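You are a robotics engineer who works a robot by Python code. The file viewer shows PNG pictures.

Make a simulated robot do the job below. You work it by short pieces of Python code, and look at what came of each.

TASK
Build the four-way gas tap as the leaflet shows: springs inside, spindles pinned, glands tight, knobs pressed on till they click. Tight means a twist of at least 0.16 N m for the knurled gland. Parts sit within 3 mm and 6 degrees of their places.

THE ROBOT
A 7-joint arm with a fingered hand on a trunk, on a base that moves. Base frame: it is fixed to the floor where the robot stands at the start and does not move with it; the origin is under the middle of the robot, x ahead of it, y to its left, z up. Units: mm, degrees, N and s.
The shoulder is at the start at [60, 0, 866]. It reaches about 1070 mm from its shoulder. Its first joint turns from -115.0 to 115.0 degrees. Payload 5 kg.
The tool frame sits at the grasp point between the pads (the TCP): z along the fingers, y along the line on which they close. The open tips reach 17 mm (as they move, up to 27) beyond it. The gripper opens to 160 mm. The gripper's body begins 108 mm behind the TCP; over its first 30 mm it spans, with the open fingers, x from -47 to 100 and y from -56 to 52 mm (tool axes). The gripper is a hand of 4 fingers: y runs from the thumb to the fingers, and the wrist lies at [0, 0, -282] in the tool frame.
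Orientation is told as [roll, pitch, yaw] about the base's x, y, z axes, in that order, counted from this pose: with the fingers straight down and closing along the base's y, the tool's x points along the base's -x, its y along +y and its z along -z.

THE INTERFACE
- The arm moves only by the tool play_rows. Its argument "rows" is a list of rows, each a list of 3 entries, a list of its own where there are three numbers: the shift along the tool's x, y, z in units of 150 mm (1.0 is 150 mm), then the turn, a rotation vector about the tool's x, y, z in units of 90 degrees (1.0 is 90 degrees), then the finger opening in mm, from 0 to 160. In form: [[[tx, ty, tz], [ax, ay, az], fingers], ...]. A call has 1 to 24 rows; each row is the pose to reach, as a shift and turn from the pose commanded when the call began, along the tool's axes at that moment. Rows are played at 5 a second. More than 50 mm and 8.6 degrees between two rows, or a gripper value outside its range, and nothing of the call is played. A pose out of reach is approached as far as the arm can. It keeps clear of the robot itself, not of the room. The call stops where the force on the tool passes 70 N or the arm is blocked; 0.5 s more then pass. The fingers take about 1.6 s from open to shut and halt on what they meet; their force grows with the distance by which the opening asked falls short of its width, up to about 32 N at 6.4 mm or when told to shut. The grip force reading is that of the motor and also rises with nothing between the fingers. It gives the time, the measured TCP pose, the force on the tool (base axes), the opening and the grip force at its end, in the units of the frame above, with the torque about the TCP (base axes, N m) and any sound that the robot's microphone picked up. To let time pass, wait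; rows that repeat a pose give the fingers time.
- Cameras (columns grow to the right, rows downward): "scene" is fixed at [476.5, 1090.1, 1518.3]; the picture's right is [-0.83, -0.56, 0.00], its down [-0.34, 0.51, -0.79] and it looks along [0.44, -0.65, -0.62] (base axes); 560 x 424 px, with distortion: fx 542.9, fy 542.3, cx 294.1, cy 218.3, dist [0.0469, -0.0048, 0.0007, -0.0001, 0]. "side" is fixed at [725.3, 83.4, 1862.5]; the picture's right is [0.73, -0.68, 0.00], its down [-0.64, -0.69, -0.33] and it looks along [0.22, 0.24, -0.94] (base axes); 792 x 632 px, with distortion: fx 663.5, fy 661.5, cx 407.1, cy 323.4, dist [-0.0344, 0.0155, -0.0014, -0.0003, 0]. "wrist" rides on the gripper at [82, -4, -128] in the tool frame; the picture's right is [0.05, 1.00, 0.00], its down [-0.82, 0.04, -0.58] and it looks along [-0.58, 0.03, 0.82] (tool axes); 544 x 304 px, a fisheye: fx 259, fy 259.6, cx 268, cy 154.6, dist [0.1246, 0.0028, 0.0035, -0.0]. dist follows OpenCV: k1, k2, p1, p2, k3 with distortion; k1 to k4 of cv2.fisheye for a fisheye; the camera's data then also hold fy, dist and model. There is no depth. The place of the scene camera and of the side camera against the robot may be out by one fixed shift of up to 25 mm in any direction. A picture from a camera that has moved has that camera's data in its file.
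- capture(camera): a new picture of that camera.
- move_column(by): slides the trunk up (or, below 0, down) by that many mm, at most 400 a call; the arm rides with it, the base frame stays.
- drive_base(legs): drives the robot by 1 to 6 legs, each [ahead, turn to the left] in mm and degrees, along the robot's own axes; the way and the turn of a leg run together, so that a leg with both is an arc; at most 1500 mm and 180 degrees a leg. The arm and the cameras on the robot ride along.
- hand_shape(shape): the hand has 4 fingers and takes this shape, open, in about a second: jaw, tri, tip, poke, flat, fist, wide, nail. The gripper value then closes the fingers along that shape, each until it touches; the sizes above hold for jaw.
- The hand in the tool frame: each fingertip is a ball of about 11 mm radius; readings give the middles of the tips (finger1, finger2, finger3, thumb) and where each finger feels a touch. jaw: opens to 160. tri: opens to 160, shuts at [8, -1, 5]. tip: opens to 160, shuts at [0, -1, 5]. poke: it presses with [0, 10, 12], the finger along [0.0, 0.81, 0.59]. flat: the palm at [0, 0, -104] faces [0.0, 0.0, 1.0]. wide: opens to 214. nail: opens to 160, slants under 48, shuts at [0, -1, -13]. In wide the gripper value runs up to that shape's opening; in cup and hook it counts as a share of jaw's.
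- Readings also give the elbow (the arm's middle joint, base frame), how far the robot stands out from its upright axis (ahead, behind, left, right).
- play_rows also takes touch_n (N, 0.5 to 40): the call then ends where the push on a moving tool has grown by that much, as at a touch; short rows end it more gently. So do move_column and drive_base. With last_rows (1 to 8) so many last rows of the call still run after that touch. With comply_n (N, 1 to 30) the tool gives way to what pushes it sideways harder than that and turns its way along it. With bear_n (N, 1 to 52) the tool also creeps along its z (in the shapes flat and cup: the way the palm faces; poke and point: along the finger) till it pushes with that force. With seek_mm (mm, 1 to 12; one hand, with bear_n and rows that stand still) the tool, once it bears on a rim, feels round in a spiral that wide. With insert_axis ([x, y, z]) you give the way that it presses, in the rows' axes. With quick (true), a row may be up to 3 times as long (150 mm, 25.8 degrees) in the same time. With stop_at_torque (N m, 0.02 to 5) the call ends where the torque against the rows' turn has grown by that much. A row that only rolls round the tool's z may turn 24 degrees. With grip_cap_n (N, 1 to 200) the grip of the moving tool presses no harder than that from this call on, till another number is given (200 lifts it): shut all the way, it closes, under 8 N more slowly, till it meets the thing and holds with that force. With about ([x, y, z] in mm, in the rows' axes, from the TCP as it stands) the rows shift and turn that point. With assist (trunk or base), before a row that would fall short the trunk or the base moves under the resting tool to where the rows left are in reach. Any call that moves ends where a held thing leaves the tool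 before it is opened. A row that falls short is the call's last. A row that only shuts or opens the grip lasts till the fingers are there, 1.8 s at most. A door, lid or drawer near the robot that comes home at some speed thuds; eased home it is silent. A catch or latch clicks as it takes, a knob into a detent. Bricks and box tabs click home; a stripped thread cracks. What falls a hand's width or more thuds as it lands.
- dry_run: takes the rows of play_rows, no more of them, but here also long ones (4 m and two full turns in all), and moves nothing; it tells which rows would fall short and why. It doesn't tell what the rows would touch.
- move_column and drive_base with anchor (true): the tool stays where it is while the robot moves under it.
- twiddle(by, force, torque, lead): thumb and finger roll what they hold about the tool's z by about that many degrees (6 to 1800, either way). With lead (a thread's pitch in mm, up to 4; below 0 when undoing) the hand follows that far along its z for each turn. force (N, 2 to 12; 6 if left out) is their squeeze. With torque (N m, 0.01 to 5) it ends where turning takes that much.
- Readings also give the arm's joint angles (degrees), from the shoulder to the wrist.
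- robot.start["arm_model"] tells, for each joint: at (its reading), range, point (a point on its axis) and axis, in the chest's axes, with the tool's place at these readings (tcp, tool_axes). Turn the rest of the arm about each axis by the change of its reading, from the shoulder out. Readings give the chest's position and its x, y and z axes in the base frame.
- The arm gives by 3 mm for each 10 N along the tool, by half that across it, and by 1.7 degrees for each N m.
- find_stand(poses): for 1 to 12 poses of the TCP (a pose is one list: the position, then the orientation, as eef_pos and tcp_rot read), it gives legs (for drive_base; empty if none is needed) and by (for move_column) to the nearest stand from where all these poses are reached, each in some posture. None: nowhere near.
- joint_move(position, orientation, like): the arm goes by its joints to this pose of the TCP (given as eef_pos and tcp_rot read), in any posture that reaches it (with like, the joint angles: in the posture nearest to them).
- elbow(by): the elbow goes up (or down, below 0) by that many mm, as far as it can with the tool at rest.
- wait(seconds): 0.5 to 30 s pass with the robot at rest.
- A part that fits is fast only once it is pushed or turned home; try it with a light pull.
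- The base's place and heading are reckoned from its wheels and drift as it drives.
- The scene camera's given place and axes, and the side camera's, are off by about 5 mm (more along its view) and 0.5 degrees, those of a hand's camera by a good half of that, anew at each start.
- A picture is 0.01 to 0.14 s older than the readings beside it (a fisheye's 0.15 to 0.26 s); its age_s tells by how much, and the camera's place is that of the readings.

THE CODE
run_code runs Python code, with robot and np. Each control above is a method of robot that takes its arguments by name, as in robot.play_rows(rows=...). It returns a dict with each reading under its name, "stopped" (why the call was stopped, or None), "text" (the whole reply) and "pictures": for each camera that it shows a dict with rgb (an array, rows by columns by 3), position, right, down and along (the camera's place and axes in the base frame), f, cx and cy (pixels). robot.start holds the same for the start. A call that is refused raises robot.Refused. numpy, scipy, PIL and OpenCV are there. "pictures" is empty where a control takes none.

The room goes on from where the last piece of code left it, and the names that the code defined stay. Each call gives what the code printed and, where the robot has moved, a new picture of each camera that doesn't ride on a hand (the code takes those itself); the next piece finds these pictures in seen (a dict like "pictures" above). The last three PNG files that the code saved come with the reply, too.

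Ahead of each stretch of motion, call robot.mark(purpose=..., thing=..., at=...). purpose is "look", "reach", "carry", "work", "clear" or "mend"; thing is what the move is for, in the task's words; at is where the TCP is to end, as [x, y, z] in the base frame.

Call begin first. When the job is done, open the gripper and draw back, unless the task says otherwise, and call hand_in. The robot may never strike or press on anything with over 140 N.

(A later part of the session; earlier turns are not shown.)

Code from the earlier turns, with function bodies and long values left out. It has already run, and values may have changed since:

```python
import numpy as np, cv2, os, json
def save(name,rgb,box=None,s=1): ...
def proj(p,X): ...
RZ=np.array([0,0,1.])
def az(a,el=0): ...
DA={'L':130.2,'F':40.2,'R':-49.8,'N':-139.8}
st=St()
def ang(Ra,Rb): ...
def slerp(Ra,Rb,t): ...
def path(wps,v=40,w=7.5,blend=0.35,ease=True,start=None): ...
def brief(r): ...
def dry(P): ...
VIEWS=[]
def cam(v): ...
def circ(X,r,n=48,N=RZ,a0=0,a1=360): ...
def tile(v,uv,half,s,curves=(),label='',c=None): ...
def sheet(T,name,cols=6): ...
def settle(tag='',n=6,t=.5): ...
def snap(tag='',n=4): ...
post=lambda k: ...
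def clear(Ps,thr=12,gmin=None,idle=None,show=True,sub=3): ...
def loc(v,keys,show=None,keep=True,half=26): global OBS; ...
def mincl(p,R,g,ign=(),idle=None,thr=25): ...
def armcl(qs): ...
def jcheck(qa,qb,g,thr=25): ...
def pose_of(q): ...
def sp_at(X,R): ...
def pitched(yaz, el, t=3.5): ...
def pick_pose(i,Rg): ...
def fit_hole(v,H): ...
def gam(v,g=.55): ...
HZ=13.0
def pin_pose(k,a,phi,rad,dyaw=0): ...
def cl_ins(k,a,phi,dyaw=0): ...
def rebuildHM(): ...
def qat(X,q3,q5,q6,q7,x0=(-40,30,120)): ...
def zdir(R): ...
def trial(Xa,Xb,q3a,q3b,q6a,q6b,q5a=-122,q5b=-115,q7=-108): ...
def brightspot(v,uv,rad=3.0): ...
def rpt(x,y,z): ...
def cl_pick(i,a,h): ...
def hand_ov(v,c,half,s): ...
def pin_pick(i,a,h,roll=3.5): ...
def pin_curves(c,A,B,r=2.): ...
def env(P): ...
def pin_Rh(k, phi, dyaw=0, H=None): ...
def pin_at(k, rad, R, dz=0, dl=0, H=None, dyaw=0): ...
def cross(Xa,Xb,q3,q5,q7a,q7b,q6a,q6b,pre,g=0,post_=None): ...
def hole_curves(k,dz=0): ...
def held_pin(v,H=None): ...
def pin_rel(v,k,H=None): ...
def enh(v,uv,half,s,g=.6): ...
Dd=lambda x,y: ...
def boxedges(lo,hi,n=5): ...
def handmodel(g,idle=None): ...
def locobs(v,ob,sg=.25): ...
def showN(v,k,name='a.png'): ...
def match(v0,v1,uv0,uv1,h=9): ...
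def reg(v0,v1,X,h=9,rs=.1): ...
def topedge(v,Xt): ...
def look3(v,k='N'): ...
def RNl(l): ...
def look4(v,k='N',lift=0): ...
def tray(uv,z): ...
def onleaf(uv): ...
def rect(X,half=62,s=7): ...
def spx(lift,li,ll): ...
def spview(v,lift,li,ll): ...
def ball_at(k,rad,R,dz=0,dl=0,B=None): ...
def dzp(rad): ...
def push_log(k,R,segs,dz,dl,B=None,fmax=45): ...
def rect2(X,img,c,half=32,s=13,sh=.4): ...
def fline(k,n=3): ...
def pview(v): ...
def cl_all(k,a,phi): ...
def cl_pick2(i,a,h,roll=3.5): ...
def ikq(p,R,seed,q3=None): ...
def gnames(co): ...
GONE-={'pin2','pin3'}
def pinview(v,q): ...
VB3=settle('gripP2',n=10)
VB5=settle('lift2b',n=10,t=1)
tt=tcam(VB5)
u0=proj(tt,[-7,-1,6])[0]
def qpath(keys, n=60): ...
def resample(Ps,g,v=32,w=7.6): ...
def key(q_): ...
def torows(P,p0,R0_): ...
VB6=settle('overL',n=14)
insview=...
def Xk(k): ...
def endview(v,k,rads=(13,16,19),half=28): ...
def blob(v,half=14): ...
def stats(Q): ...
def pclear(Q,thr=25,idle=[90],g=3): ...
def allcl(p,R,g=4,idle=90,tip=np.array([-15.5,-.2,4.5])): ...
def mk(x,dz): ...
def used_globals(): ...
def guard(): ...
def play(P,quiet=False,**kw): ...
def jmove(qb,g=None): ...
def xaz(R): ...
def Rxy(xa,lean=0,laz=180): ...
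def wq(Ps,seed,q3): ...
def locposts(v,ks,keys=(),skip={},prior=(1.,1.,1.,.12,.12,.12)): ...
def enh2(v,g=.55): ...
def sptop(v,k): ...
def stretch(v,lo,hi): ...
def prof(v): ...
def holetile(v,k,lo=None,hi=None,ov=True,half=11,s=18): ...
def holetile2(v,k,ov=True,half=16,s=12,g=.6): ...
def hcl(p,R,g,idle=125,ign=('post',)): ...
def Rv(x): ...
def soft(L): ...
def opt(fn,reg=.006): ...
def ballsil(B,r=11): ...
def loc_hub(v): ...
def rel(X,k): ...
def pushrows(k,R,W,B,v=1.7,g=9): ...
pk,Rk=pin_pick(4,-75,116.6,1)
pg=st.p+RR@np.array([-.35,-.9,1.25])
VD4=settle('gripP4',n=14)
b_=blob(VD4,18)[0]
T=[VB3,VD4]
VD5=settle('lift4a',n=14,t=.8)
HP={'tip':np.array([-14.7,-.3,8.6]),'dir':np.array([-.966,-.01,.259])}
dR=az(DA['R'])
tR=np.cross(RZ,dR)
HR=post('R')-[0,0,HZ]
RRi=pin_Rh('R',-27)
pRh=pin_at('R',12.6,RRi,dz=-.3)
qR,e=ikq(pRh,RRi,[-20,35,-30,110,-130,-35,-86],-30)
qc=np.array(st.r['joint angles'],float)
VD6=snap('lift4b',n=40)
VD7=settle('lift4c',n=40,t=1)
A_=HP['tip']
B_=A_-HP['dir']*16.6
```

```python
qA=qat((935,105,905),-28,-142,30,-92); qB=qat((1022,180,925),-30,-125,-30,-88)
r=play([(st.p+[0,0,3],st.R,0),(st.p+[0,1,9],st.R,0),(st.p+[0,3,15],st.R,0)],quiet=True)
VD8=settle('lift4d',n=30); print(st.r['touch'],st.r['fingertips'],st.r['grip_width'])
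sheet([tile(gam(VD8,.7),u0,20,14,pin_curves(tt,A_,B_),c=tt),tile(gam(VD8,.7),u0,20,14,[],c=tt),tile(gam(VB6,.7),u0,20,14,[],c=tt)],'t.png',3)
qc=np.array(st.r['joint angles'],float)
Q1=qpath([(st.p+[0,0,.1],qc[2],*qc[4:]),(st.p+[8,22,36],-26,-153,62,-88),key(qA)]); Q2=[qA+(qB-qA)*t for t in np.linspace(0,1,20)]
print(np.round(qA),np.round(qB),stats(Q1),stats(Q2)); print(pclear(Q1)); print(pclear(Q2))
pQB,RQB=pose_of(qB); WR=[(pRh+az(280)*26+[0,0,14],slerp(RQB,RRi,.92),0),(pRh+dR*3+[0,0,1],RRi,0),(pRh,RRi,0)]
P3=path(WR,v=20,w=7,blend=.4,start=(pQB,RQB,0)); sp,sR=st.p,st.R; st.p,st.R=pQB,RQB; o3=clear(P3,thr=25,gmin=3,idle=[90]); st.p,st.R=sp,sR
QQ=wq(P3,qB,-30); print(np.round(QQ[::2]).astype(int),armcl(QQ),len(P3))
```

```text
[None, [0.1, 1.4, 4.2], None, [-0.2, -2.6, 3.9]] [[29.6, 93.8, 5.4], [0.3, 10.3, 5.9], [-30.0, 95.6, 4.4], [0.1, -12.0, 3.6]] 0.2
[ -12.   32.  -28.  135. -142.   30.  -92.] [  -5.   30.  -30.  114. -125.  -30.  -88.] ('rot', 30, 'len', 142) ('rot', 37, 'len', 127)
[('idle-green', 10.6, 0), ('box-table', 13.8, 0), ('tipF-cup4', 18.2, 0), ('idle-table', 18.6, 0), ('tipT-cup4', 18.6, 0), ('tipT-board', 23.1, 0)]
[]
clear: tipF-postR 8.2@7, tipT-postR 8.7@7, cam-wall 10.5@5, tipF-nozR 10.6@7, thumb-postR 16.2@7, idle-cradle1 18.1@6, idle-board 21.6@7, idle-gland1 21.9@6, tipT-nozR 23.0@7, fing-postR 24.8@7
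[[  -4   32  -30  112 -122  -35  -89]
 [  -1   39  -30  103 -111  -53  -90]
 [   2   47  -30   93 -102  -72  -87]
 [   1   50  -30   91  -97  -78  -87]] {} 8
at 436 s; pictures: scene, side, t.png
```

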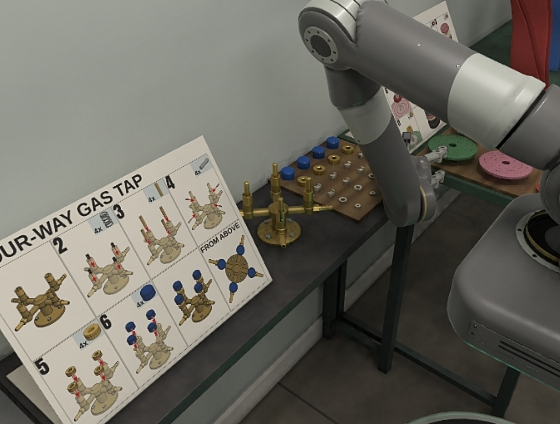

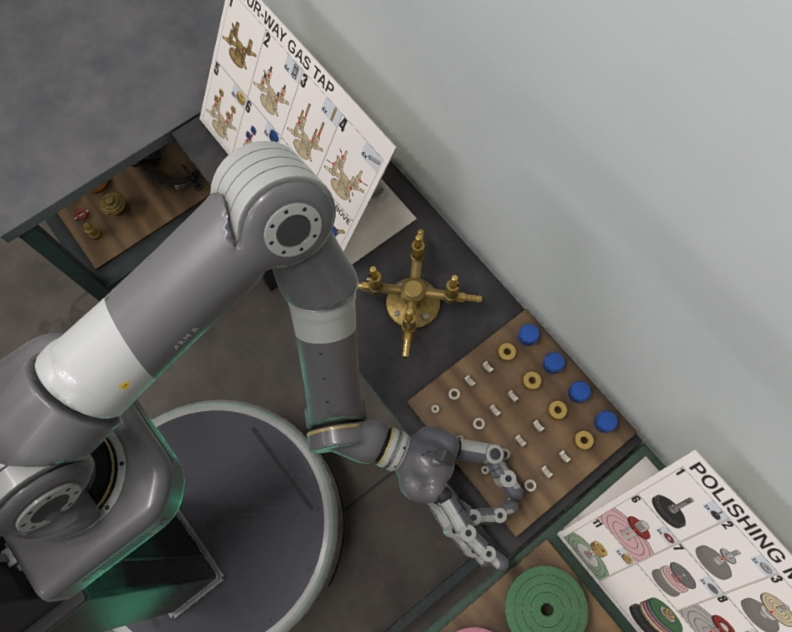

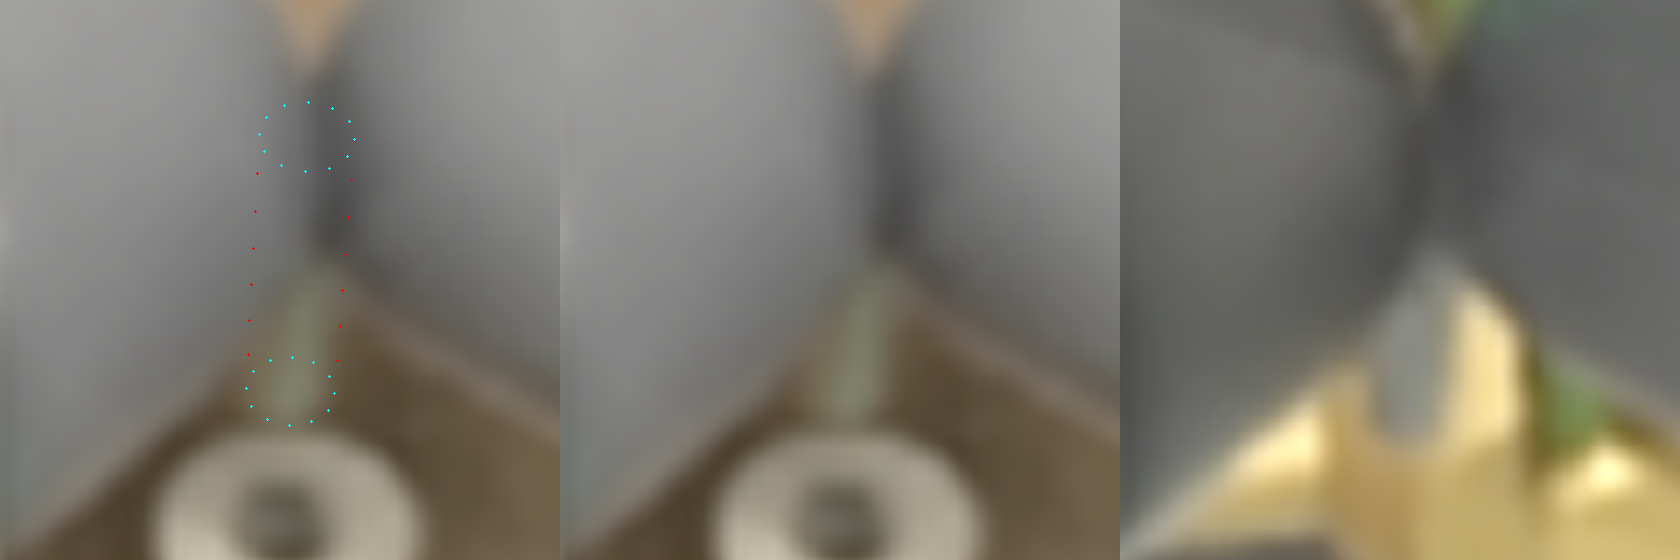

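```python
P1=path([(*pose_of(q_),0) for q_ in Q1[1:]],v=26,w=7,blend=.01); d=dry(P1); print(len(P1),d[:30]); assert 'every row' in d
r=play(P1); qn=np.array(r['joint angles'],float)
o=jcheck(qn,qB,3,thr=30)
if not r['stopped'] and (not o or o[0][1][0]>15) and np.abs(qn-qA).max()<25 and r.get('touch'):
    r=jmove(qB); st.g=0; qn=np.array(r['joint angles'],float)
    if not r['stopped'] and np.abs(qn-qB).max()<20 and r.get('touch'):
        VD9=snap('flip4',n=16)
        P3=path(WR[:1]+[(pRh+dR*1.5,RRi,0)],v=20,w=7,blend=.4); d=dry(P3); o=clear(P3,thr=16,gmin=3,idle=[90]); print(len(P3),d[:30])
        if 'every row' in d and o[0][1][0]>6:
            r=play(P3)
            VD10=settle('hovR4',n=30); brief(st.r); save('w.png',gam(VD10,.8)['rgb'],s=2.5)
            sheet([tile(gam(VD9,.7),u0,20,14,pin_curves(tt,A_,B_),c=tt)]+insview(VD10,'R'),'t.png',3); print(pin_rel(VD10,'R'))
```

```text
7 every row is in reach
fingerti
err [ 0.94  0.34 -0.6 ] 0.51
clock: 437.7 | eef_pos: [936.1, 105.2, 904.4] | tcp_rot: [-6.7, 47.2, 110.7] | force: [0.1, 0.5, -0.6] | moment: [-0.02, 0.04, -0.02] | grip_width: 0.2 | finger_force: 7.5 | fingertips: [[29.6, 93.8, 5.4], [0.3, 10.3, 5.9], [-29.2, 94.9, 5.9], [0.1, -12.0, 3.6]] | touch: [-, [-0.2, 2.8, 5.3], -, [-0.1, -2.5, 4.0]] | joint angles: [-4.3, 30.4, -19.7, 134.7, -137.7, 34.1, -100.8] | joints allow a turn about the tool's z of: [350.0, -110.0]
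clear: 
dev 22 sink 12 len 121 arm {} [[964.0, 119.0, 894.0], [989.0, 137.0, 894.0], [1009.0, 158.0, 903.0]]
jmove err [-0.42  0.64  0.35] 0.27
clock: 440.4 | eef_pos: [1022.3, 180.0, 922.2] | tcp_rot: [-15.5, 13.8, 119.7] | force: [-1.4, -1.2, 0.3] | moment: [0.06, 0.01, 0.01] | grip_width: 0.2 | finger_force: 7.3 | fingertips: [[29.6, 93.8, 5.4], [0.3, 10.3, 5.9], [-29.2, 94.9, 5.9], [0.1, -12.0, 3.6]] | touch: [-, [-0.9, 1.9, 5.2], -, [0.3, -1.9, 5.2]] | joint angles: [-4.2, 30.4, -29.4, 113.8, -125.0, -29.9, -88.4]
clear: tipF-postR 9.6@7, tipT-postR 10.1@7, tipF-nozR 10.6@7, cam-wall 10.9@5
8 every row is in reach
fingerti
err [-0.69 -0.25  0.73] 0.21
clock: 442.5 | eef_pos: [1062.7, 272.3, 875.3] | tcp_rot: [-27.6, -13.2, 137.6] | force: [-0.3, 0.1, -1.2] | moment: [0.02, 0.02, 0.02] | grip_width: 0.2 | finger_force: 7.3 | fingertips: [[29.6, 93.8, 5.4], [0.3, 10.3, 5.9], [-30.1, 93.8, 4.9], [0.3, -12.8, 4.1]] | touch: [-, [-0.3, 1.5, 5.8], -, [-0.4, -3.0, 4.2]] | joint angles: [12.4, 46.7, -13.2, 91.8, -112.6, -68.5, -84.2] | joints allow a turn about the tool's z of: [260.0, -90.0]
clock: 443.0 | eef_pos: [1062.7, 271.9, 875.4] | tcp_rot: [-27.6, -13.2, 137.6] | force: [0.1, -0.4, 0.1] | mean force: [0.17, 0.31, -0.09] | moment: [0.01, 0.04, -0.02] | grip_width: 0.2 | finger_force: 7.2 | fingertips: [[29.6, 93.8, 5.4], [0.3, 10.3, 5.9], [-30.1, 93.8, 4.9], [0.3, -12.8, 4.1]] | touch: [-, [0.2, 2.0, 4.7], -, [0.0, -2.0, 5.4]] | joint angles: [12.5, 46.7, -13.2, 91.7, -112.6, -68.5, -84.2]
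[13.9  -0.81  0.64]
at 443 s; pictures: scene, side, w.png, t.png
```

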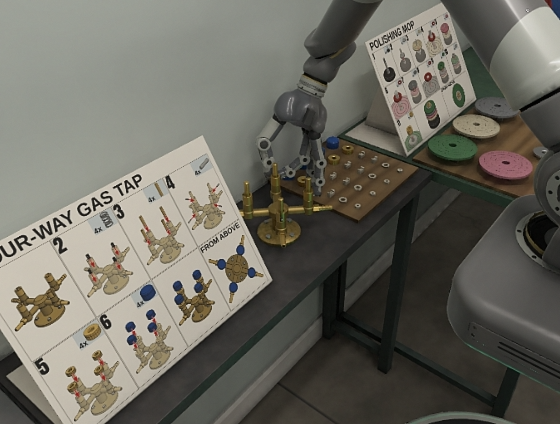

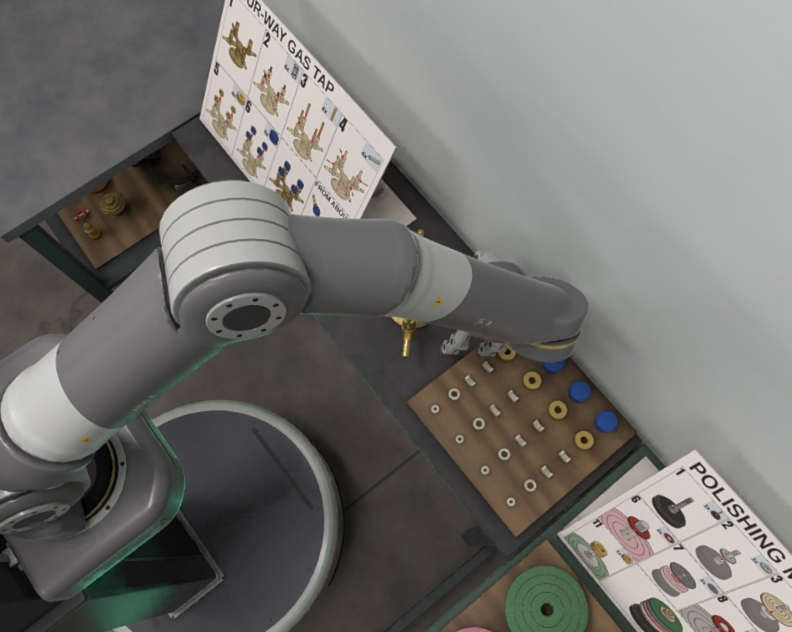

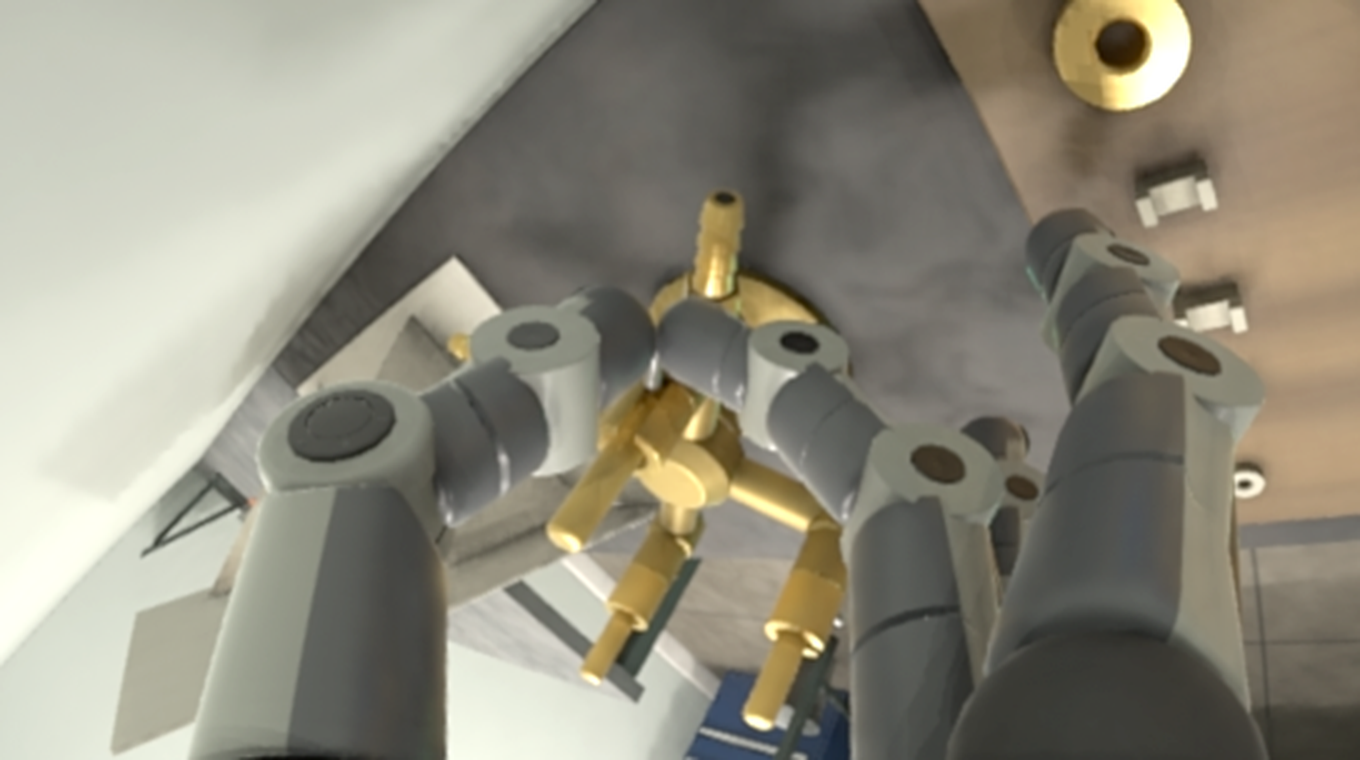

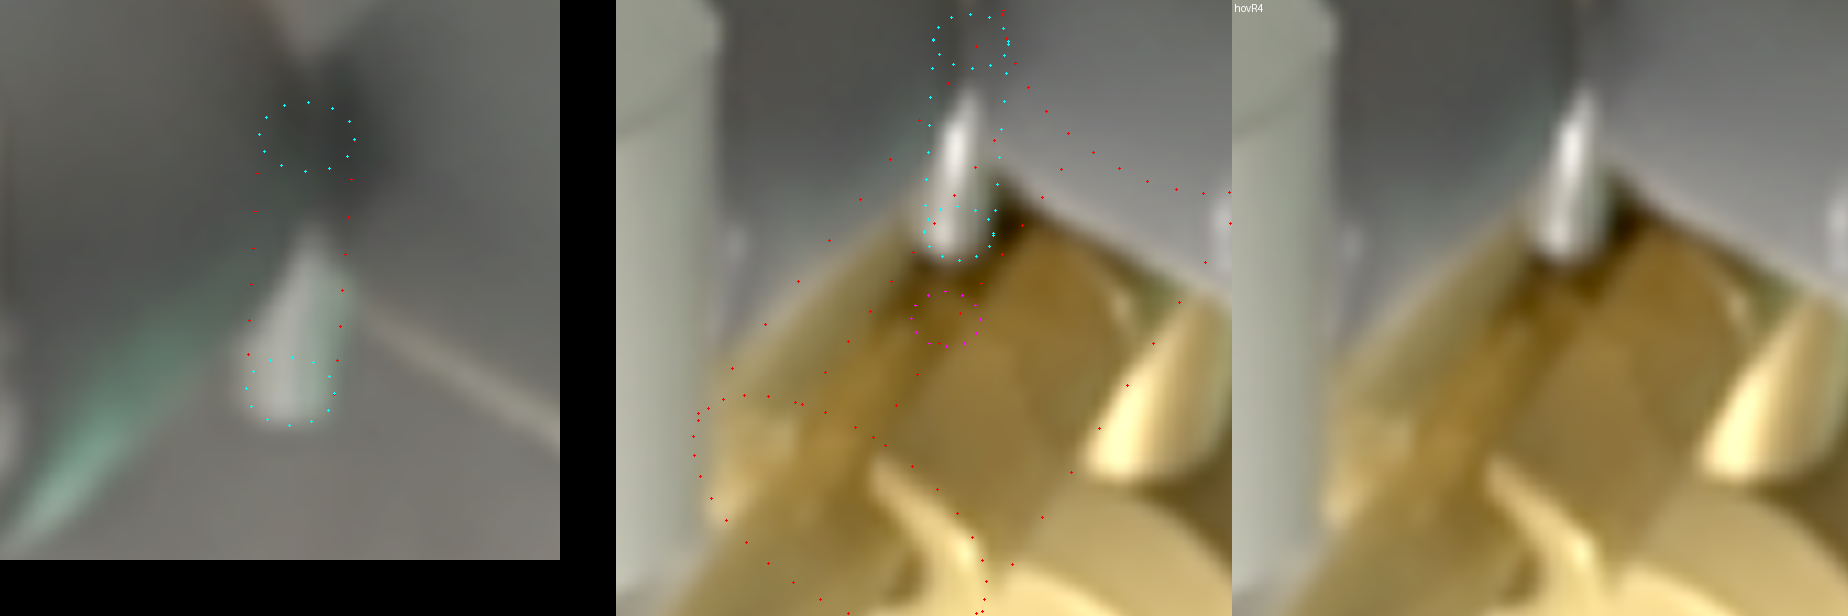

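```python
HP={'tip':np.array([-14.9,-.4,8.3]),'dir':np.array([-.97,-.02,.245])}
pp,RR=loc(VD10,['gl1','hub','pinh1'],'l.png',keep=False); print(pin_rel(VD10,'R'),'dir',rel(HR-RR@HP['dir']*100,'R'))
c=cam(VD10); u=proj(c,post('R'))[0]
sheet(insview(VD10,'R')[:1]+[holetile2(VD10,'R',half=22,s=14),tile(gam(VD10,.7),u+[-10,15],44,7,[circ(post('R'),10,32),circ(post('R')+[0,0,30.5],4.9,20)])],'t.png',3)
for i in (54,55,56,57): print(VIEWS[i]['tag'],pin_rel(VIEWS[i],'R',{'tip':np.array([-17.0,-.5,6.7])}),VIEWS[i]['r'].get('force'))
```

```text
loc hovR4 dv [ 0.19  0.27 -0.8   0.1  -0.05  0.05] true-cmd [-0.54 -0.1   0.1 ] [0.05 0.21 0.03] res [ 0.   -0.18  0.37  0.21 -0.49  0.02] [('gl1', np.float64(14.37), 35), ('hub', np.float64(14.92), 37), ('pinh1', np.float64(6.32), 39)]
[13.7  -0.56  0.2 ] dir [100.   -0.2  -2.1]
hovRpin [10.79 -0.93 -0.3 ] [0.5, -0.1, 0.0]
inRpin [-0.01  0.21  0.66] [1.1, -1.5, -0.1]
inRpin2 [-0.74 -0.27  0.5 ] [6.6, -6.3, -0.7]
inRpin2b [-0.83  0.04  1.57] [6.6, -6.3, -0.7]
at 443 s; pictures: l.png, t.png
```

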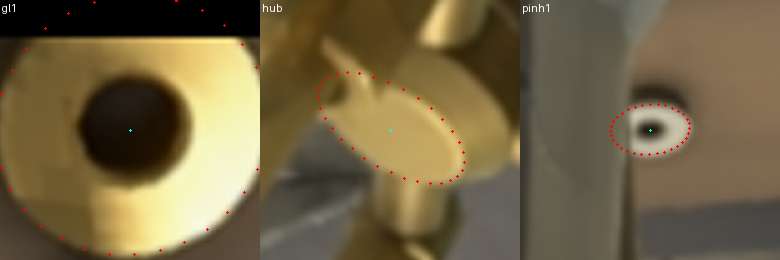

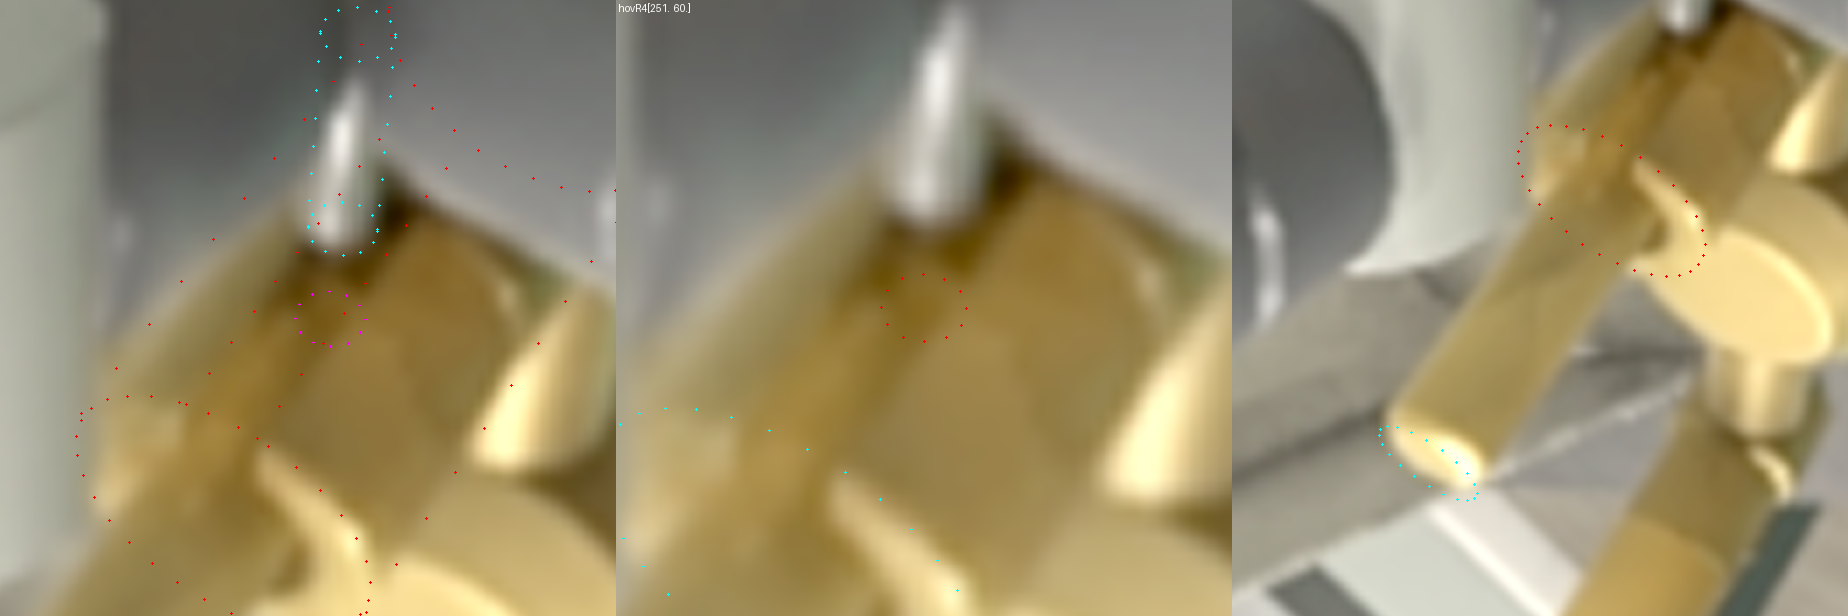

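```python
ec=rel(st.p+st.R@HP['tip'],'R'); off=pin_rel(VD10,'R')-ec; print(ec,off)
lR,zR=0-off[1]+.1,-.3-off[2]
robot.mark(purpose='work',thing='pin 4 into the right spindle',at=[float(x) for x in pin_at('R',0.5,RRi)])
P=path([(pin_at('R',11.5,RRi,dz=zR,dl=lR),RRi,0),(pin_at('R',6.5,RRi,dz=zR,dl=lR),RRi,0)],v=1.9,ease=False)
r=play(P,touch_n=3)
VD11=settle('inR1',n=24); brief(st.r); print('reading',pin_rel(VD11,'R'))
pp,RR=loc(VD11,['gl1','hub','pinh1'],None,keep=False); print(pin_rel(VD11,'R'))
sheet(insview(VD11,'R'),'t.png',2)
```

```text
[14.  -0.1  0. ] [-0.3  -0.46  0.2 ]
err [ 0.66 -0.16 -0.22] 0.18
clock: 444.4 | eef_pos: [1059.7, 278.5, 873.8] | tcp_rot: [-27.6, -13.1, 137.6] | force: [0.0, 0.2, 0.5] | moment: [0.01, -0.01, 0.01] | grip_width: 0.2 | finger_force: 6.9 | fingertips: [[29.6, 93.8, 5.4], [0.3, 10.3, 5.9], [-30.1, 93.8, 4.9], [0.3, -12.8, 4.1]] | touch: [-, [0.0, 1.4, 4.3], -, [0.0, -2.0, 5.5]] | joint angles: [12.0, 46.0, -13.2, 93.3, -112.5, -67.5, -85.0] | joints allow a turn about the tool's z of: [260.0, -90.0]
clock: 444.9 | eef_pos: [1059.7, 278.4, 873.8] | tcp_rot: [-27.6, -13.2, 137.6] | force: [-0.2, -0.6, 0.6] | mean force: [0.07, -0.43, -0.24] | moment: [0.02, 0.01, -0.04] | grip_width: 0.2 | finger_force: 7.6 | fingertips: [[29.6, 93.8, 5.4], [0.3, 10.3, 5.9], [-30.1, 93.8, 4.9], [0.3, -12.8, 4.1]] | touch: [-, [-0.3, 2.9, 4.6], -, [-0.4, -2.0, 4.6]] | joint angles: [12.0, 46.0, -13.2, 93.3, -112.5, -67.5, -85.0]
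reading [ 7.1   0.61 -0.4 ]
loc inR1 dv [-1.1   0.36 -0.25  0.07 -0.02  0.02] true-cmd [-0.67 -0.07 -0.18] [0.04 0.22 0.  ] res [ 0.01 -0.12  0.32  0.16 -0.34  0.04] [('gl1', np.float64(14.41), 27), ('hub', np.float64(14.81), 37), ('pinh1', np.float64(6.26), 48)]
[ 6.11 -0.   -0.64]
at 445 s; pictures: scene, side, t.png
```

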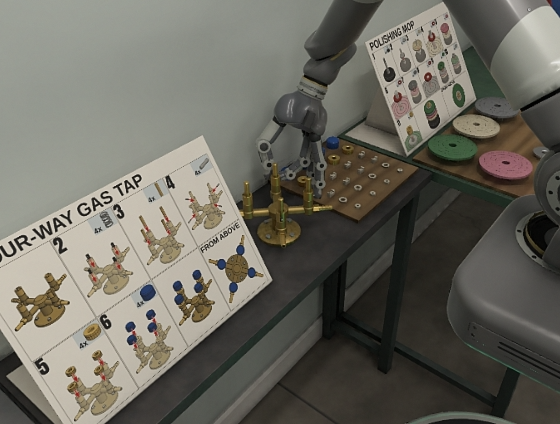

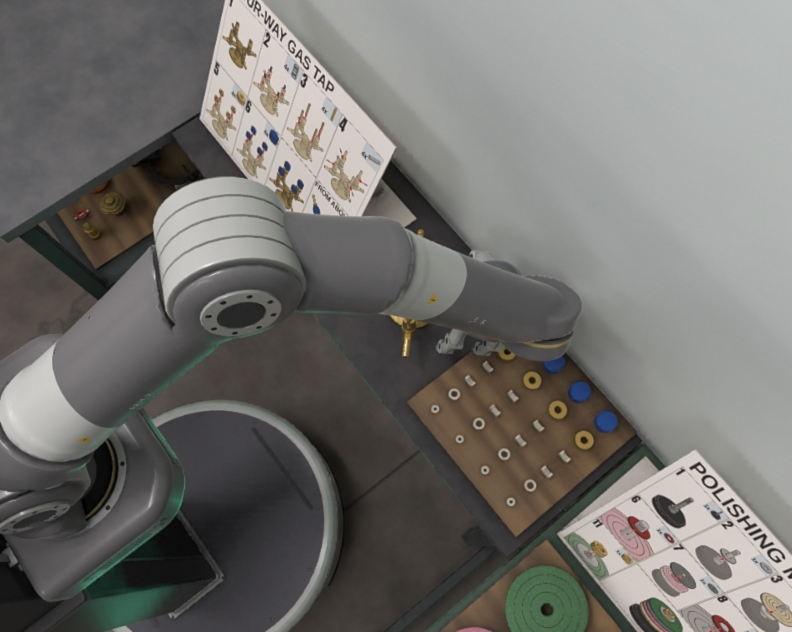

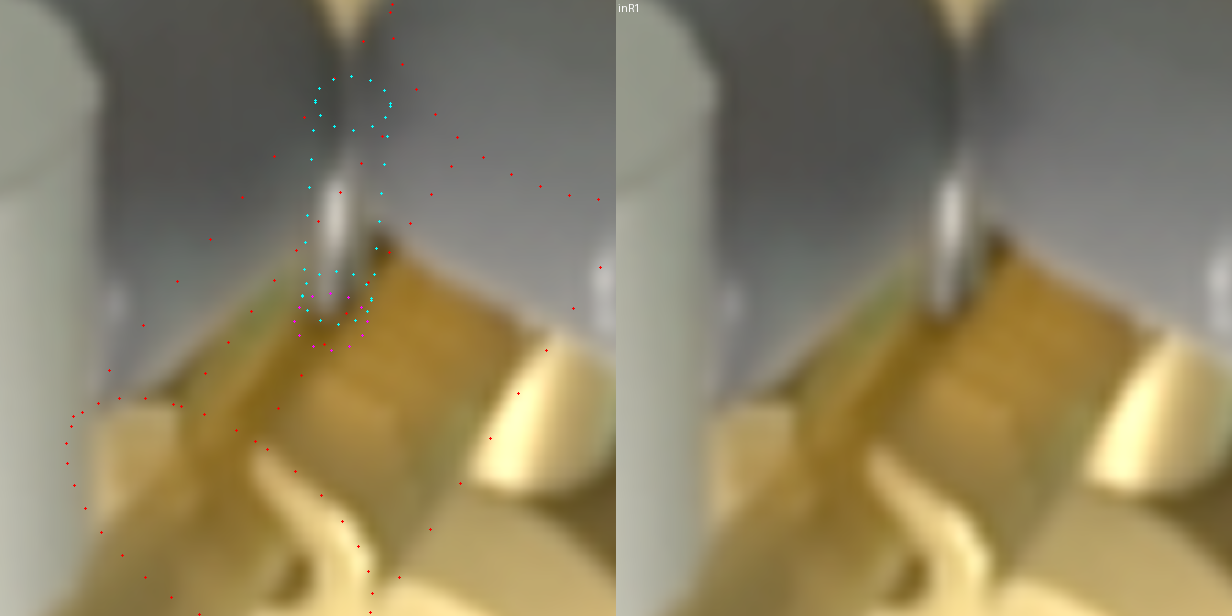

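```python
zR+=.25
P=path([(pin_at('R',-.5,RRi,dz=zR,dl=lR),RRi,0)],v=1.3,ease=False)
r=play(P,touch_n=3.5)
VD12=settle('inR2',n=24); brief(st.r); print('reading',pin_rel(VD12,'R'))
pp,RR=loc(VD12,['gl1','hub','pinh1'],None,keep=False); print(pin_rel(VD12,'R'))
sheet(insview(VD12,'R')+[tile(gam(VD12,.7),u0,28,11,pin_curves(tt,HP['tip'],HP['tip']-HP['dir']*16.6),c=tt)],'t.png',3); sheet([sptop(v,'R') for v in(VD10,VD11,VD12)],'l.png',3)
```

```text
[resync] [ 3.48 -3.91 -0.47]
clock: 446.5 | eef_pos: [1058.0, 280.1, 873.8] | tcp_rot: [-27.6, -13.2, 137.6] | force: [1.3, 0.0, 0.6] | moment: [-0.03, 0.01, -0.02] | grip_width: 0.2 | finger_force: 7.5 | fingertips: [[29.6, 93.8, 5.4], [0.3, 10.3, 5.9], [-30.1, 93.8, 4.9], [0.3, -12.8, 4.1]] | touch: [-, [0.0, 1.7, 5.2], -, [0.3, -2.0, 4.5]] | joint angles: [11.8, 45.8, -13.2, 93.8, -112.5, -67.2, -85.3] | joints allow a turn about the tool's z of: [260.0, -90.0] | stopped in row 5: the force on the tool changed by as much as was asked; the commanded pose now lies on the row's line, as far along as the tool got
clock: 447.0 | eef_pos: [1058.0, 280.1, 873.8] | tcp_rot: [-27.6, -13.2, 137.6] | force: [1.0, -1.5, -0.9] | mean force: [0.23, -0.02, -0.13] | moment: [0.0, -0.01, 0.01] | grip_width: 0.2 | finger_force: 7.3 | fingertips: [[29.6, 93.8, 5.4], [0.3, 10.3, 5.9], [-30.1, 93.8, 4.9], [0.3, -12.8, 4.1]] | touch: [-, [0.5, 1.3, 4.8], -, [0.1, -1.6, 4.3]] | joint angles: [11.8, 45.8, -13.2, 93.8, -112.5, -67.2, -85.3]
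reading [4.14 0.34 0.32]
loc inR2 dv [-0.38  0.54 -1.05  0.09 -0.05  0.03] true-cmd [-1.02  0.77 -0.03] [ 0.04 -0.    0.03] res [ 0.   -0.12  0.32  0.15 -0.34  0.01] [('gl1', np.float64(14.36), 25), ('hub', np.float64(14.67), 37), ('pinh1', np.float64(6.33), 48)]
[ 3.48  0.4  -0.72]
at 447 s; pictures: scene, side, t.png, l.png
```

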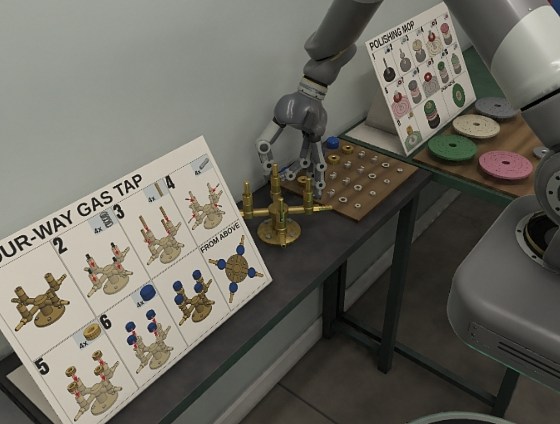

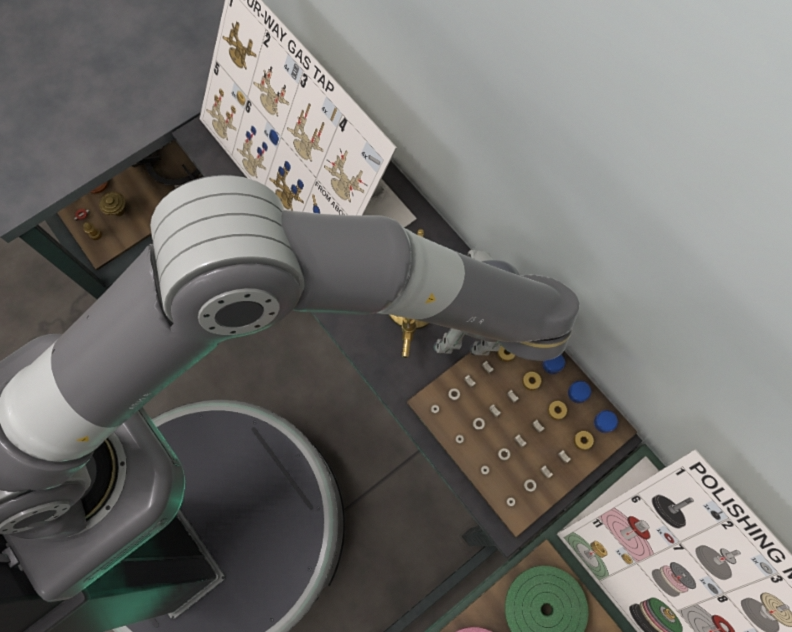

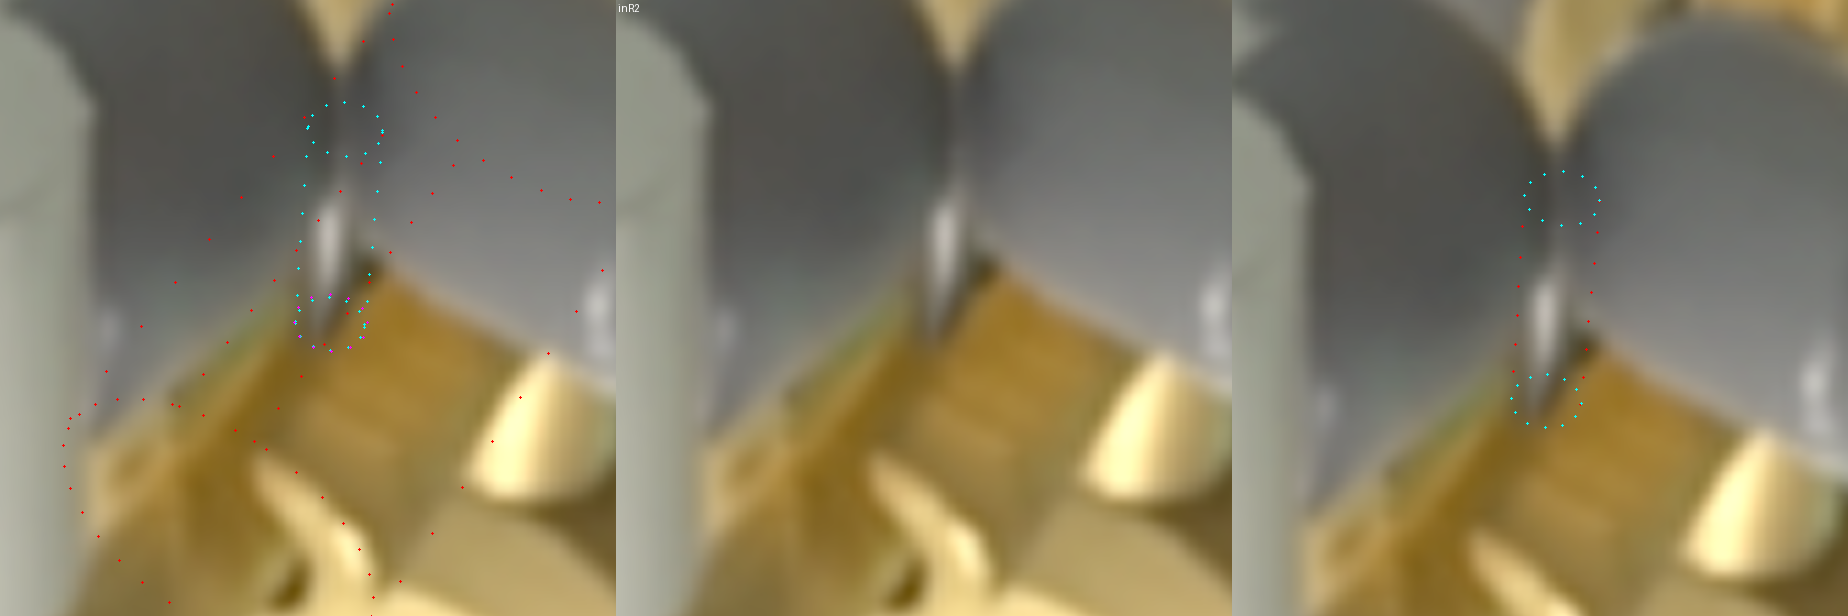

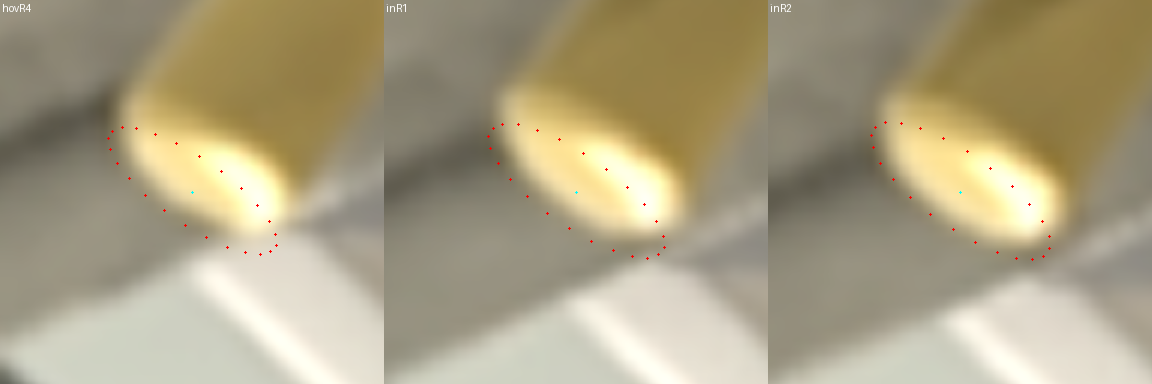

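```python
st.p=pin_at('R',4.,RRi,dz=zR,dl=lR); st.R=RRi
zR-=.6; lR-=.35
P=[(pin_at('R',x,RRi,dz=zR,dl=lR),RRi,0) for x in(5,4.6,3.6,2.6,1.6,.8,.8)]
r=play(P,quiet=True); st.p=P[-1][0]; st.R=RRi
VD13=settle('inR3',n=24); brief(st.r); print('reading',pin_rel(VD13,'R')); F=np.array(st.r['mean force']); print(F@dR,F@tR,F[2])
pp,RR=loc(VD13,['gl1','hub','pinh1'],None,keep=False); print(pin_rel(VD13,'R'))
sheet(insview(VD13,'R')+[tile(gam(VD13,.7),u0,28,11,pin_curves(tt,HP['tip'],HP['tip']-HP['dir']*16.6),c=tt)],'t.png',3); sheet([sptop(v,'R') for v in(VD11,VD12,VD13)],'l.png',3)
```

```text
clock: 449.1 | eef_pos: [1057.1, 280.4, 874.6] | tcp_rot: [-27.6, -12.9, 137.4] | force: [4.6, -4.8, 0.9] | mean force: [4.4, -4.63, 0.1] | moment: [-0.08, -0.07, -0.05] | grip_width: 0.2 | finger_force: 7.9 | fingertips: [[29.6, 93.8, 5.4], [0.3, 10.3, 5.9], [-30.1, 93.8, 4.9], [-0.3, -11.9, 4.3]] | touch: [-, [-2.5, 4.7, 11.4], -, [0.6, -1.3, 5.3]] | joint angles: [11.7, 45.4, -13.3, 94.4, -112.4, -66.6, -85.7]
reading [ 3.55  0.01 -0.24]
6.376467322457346 0.3708968665729733 0.1
loc inR3 dv [-0.41  0.16 -0.56  0.02 -0.   -0.03] true-cmd [ 1.17 -2.09  0.09] [-0.2   0.03 -0.22] res [ 0.01 -0.12  0.25  0.05 -0.31  0.08] [('gl1', np.float64(14.37), 23), ('hub', np.float64(14.63), 38), ('pinh1', np.float64(6.37), 48)]
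[ 3.16 -0.19 -0.8 ]
at 449 s; pictures: scene, side, t.png, l.png
```

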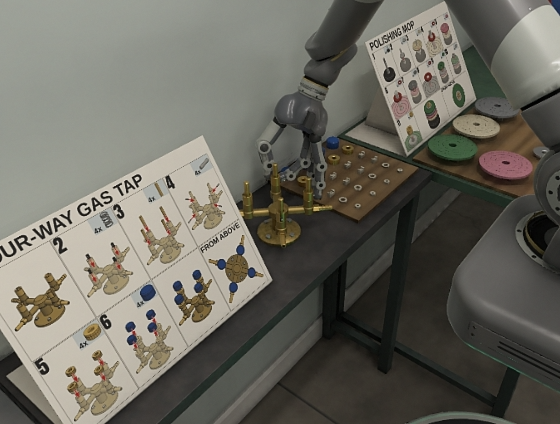

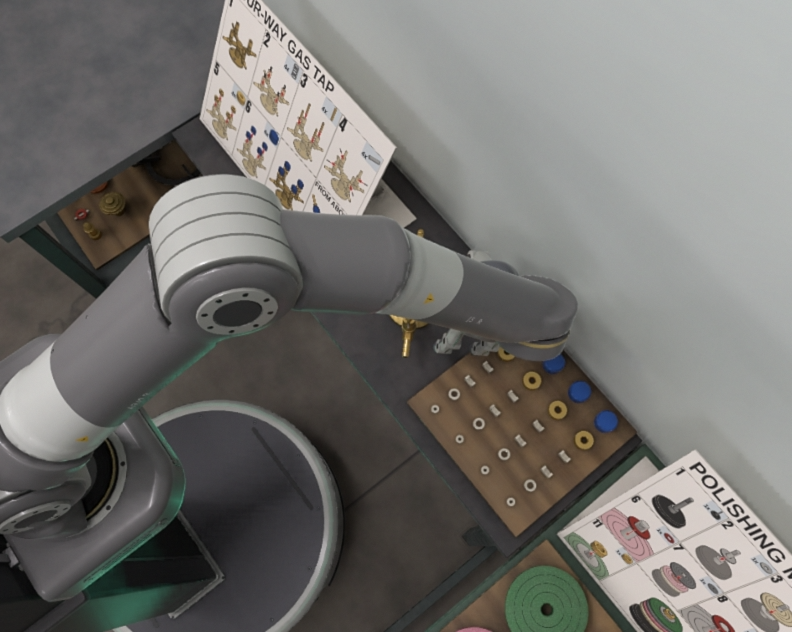

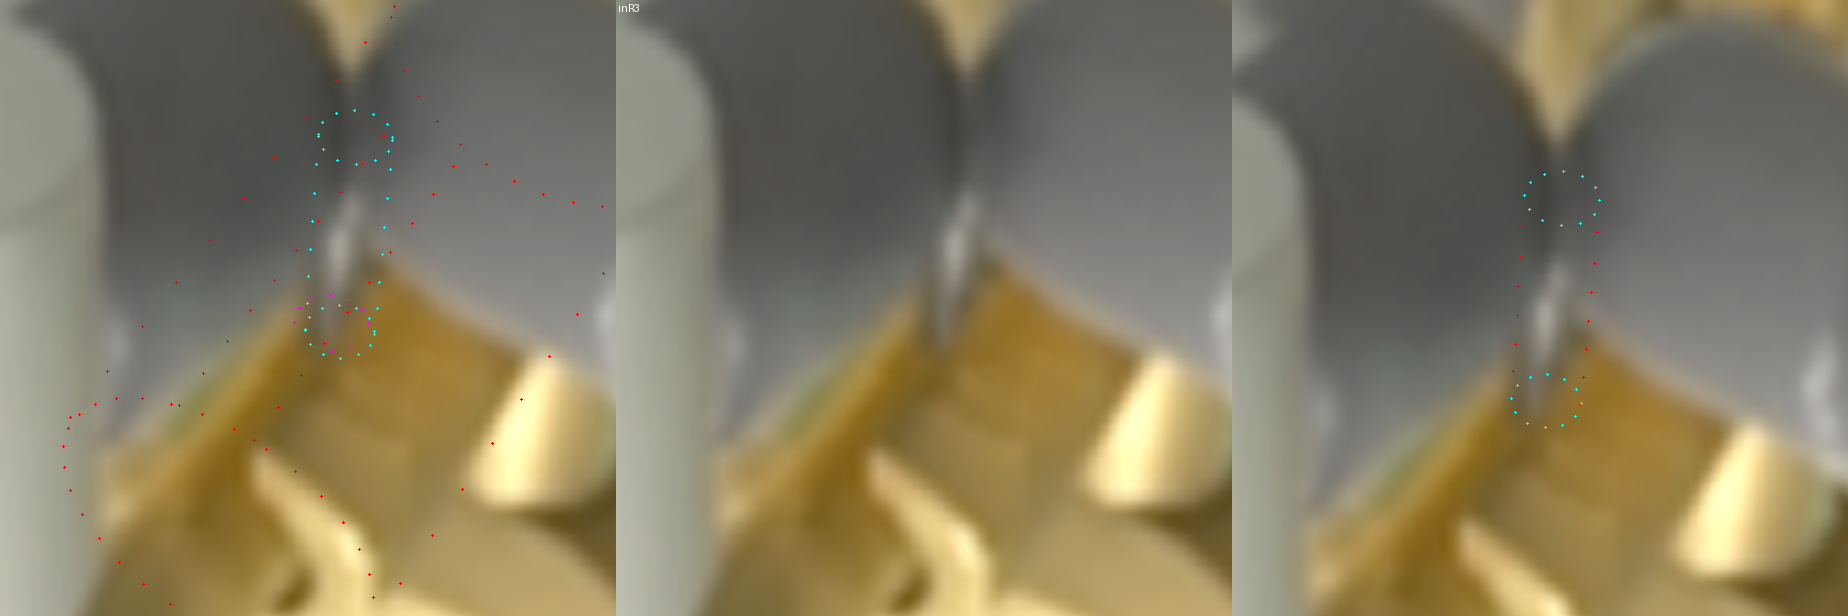

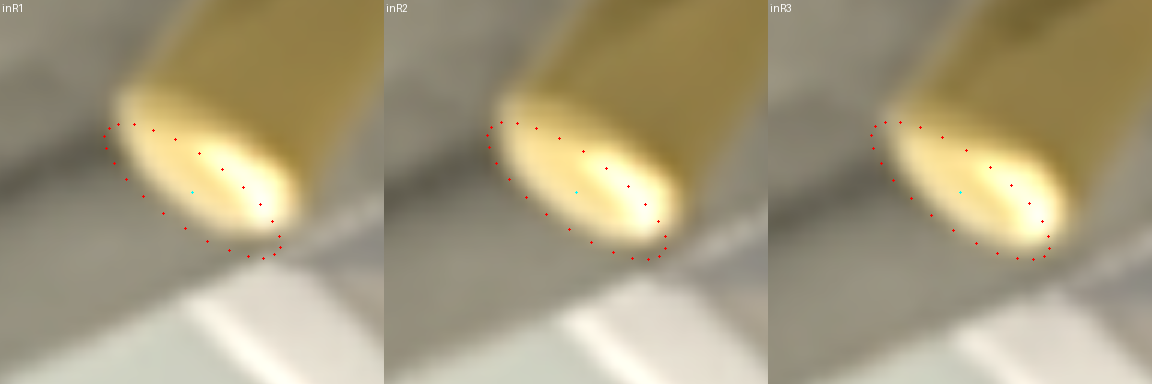

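```python
H4a=HP; top=H4a['tip']-H4a['dir']/np.linalg.norm(H4a['dir'])*16.6; print(top)
dn=np.array([-.994,-.02,.105]); H4b={'tip':top+dn/np.linalg.norm(dn)*16.6,'dir':dn}
RR2=pin_Rh('R',-20,H=H4b); print(zdir(RR2),ang(RR2,RRi),hcl(pin_at('R',0,RR2,H=H4b),RR2,4,90,ign=('xx',))[:3],mincl(pin_at('R',0,RR2,H=H4b),RR2,3,[('tip','postR')],idle=[90]))
def at_top(rad,R_,dz,dl): return HR+dR*(rad+16.6)+tR*dl+[0,0,dz]-R_@top
print(rel(st.p+st.R@top,'R'))
z0=rel(st.p+st.R@top,'R')[2]; l0=rel(st.p+st.R@top,'R')[1]
zT=z0+.3
P=[(at_top(x,slerp(RRi,RR2,t),z,l0),slerp(RRi,RR2,t),0) for x,t,z in((2.6,0,z0),(3.0,.25,z0),(2.8,.5,z0+.1),(2.5,.75,z0+.2),(2.2,1,zT),(1.5,1,zT),(.8,1,zT),(.4,1,zT))]
r=play(P,quiet=True); st.p,st.R=P[-1][0],RR2; HP=H4b
VD14=settle('inR4',n=24); brief(st.r); print('reading',pin_rel(VD14,'R')); F=np.array(st.r['mean force']); print(F@dR,F@tR,F[2])
pp,RR=loc(VD14,['gl1','hub','pinh1'],None,keep=False); print(pin_rel(VD14,'R'),'top',rel(pp+RR@top,'R'))
sheet(insview(VD14,'R')+[tile(gam(VD14,.7),u0,28,11,pin_curves(tt,HP['tip'],top),c=tt)],'t.png',3); sheet([sptop(v,'R') for v in(VD11,VD13,VD14)],'l.png',3)
```

```text
[ 1.19 -0.07  4.24]
[237.  69.] 11.3120429862491 [(-2.0, 'tipF-postR'), (9.3, 'tipF-nozR'), (29.5, 'cam-wall')] [('thumb-postR', 5.6), ('tipF-nozR', 9.3), ('fing-postR', 16.4)]
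[17.4  0.2 -1.1]
clock: 451.3 | eef_pos: [1055.3, 282.3, 873.6] | tcp_rot: [-20.0, -5.4, 133.2] | force: [3.1, -2.6, 1.9] | mean force: [2.73, -3.51, 0.39] | moment: [0.01, 0.02, -0.04] | grip_width: 0.2 | finger_force: 7.1 | fingertips: [[29.6, 93.8, 5.4], [0.3, 10.3, 5.9], [-30.1, 93.8, 4.9], [-0.3, -11.9, 4.3]] | touch: [-, [0.2, 2.1, 4.8], -, [-1.0, -3.0, 4.6]] | joint angles: [2.8, 41.2, -18.5, 100.3, -118.0, -54.2, -84.5]
reading [ 1.68 -0.33 -0.63]
4.442985638084412 -0.18132462539778071 0.39
loc inR4 dv [ 0.08  0.23 -0.32 -0.04  0.04  0.06] true-cmd [ 0.49 -1.12 -0.19] [ 0.06  0.17 -0.05] res [-0.08  0.13 -0.07 -0.11  0.44 -0.03] [('gl1', np.float64(14.43), 20), ('hub', np.float64(14.27), 46), ('pinh1', np.float64(7.29), 28)]
[ 1.56 -0.14 -0.95] top [18.2 -0.2 -1. ]
at 451 s; pictures: scene, side, t.png, l.png
```

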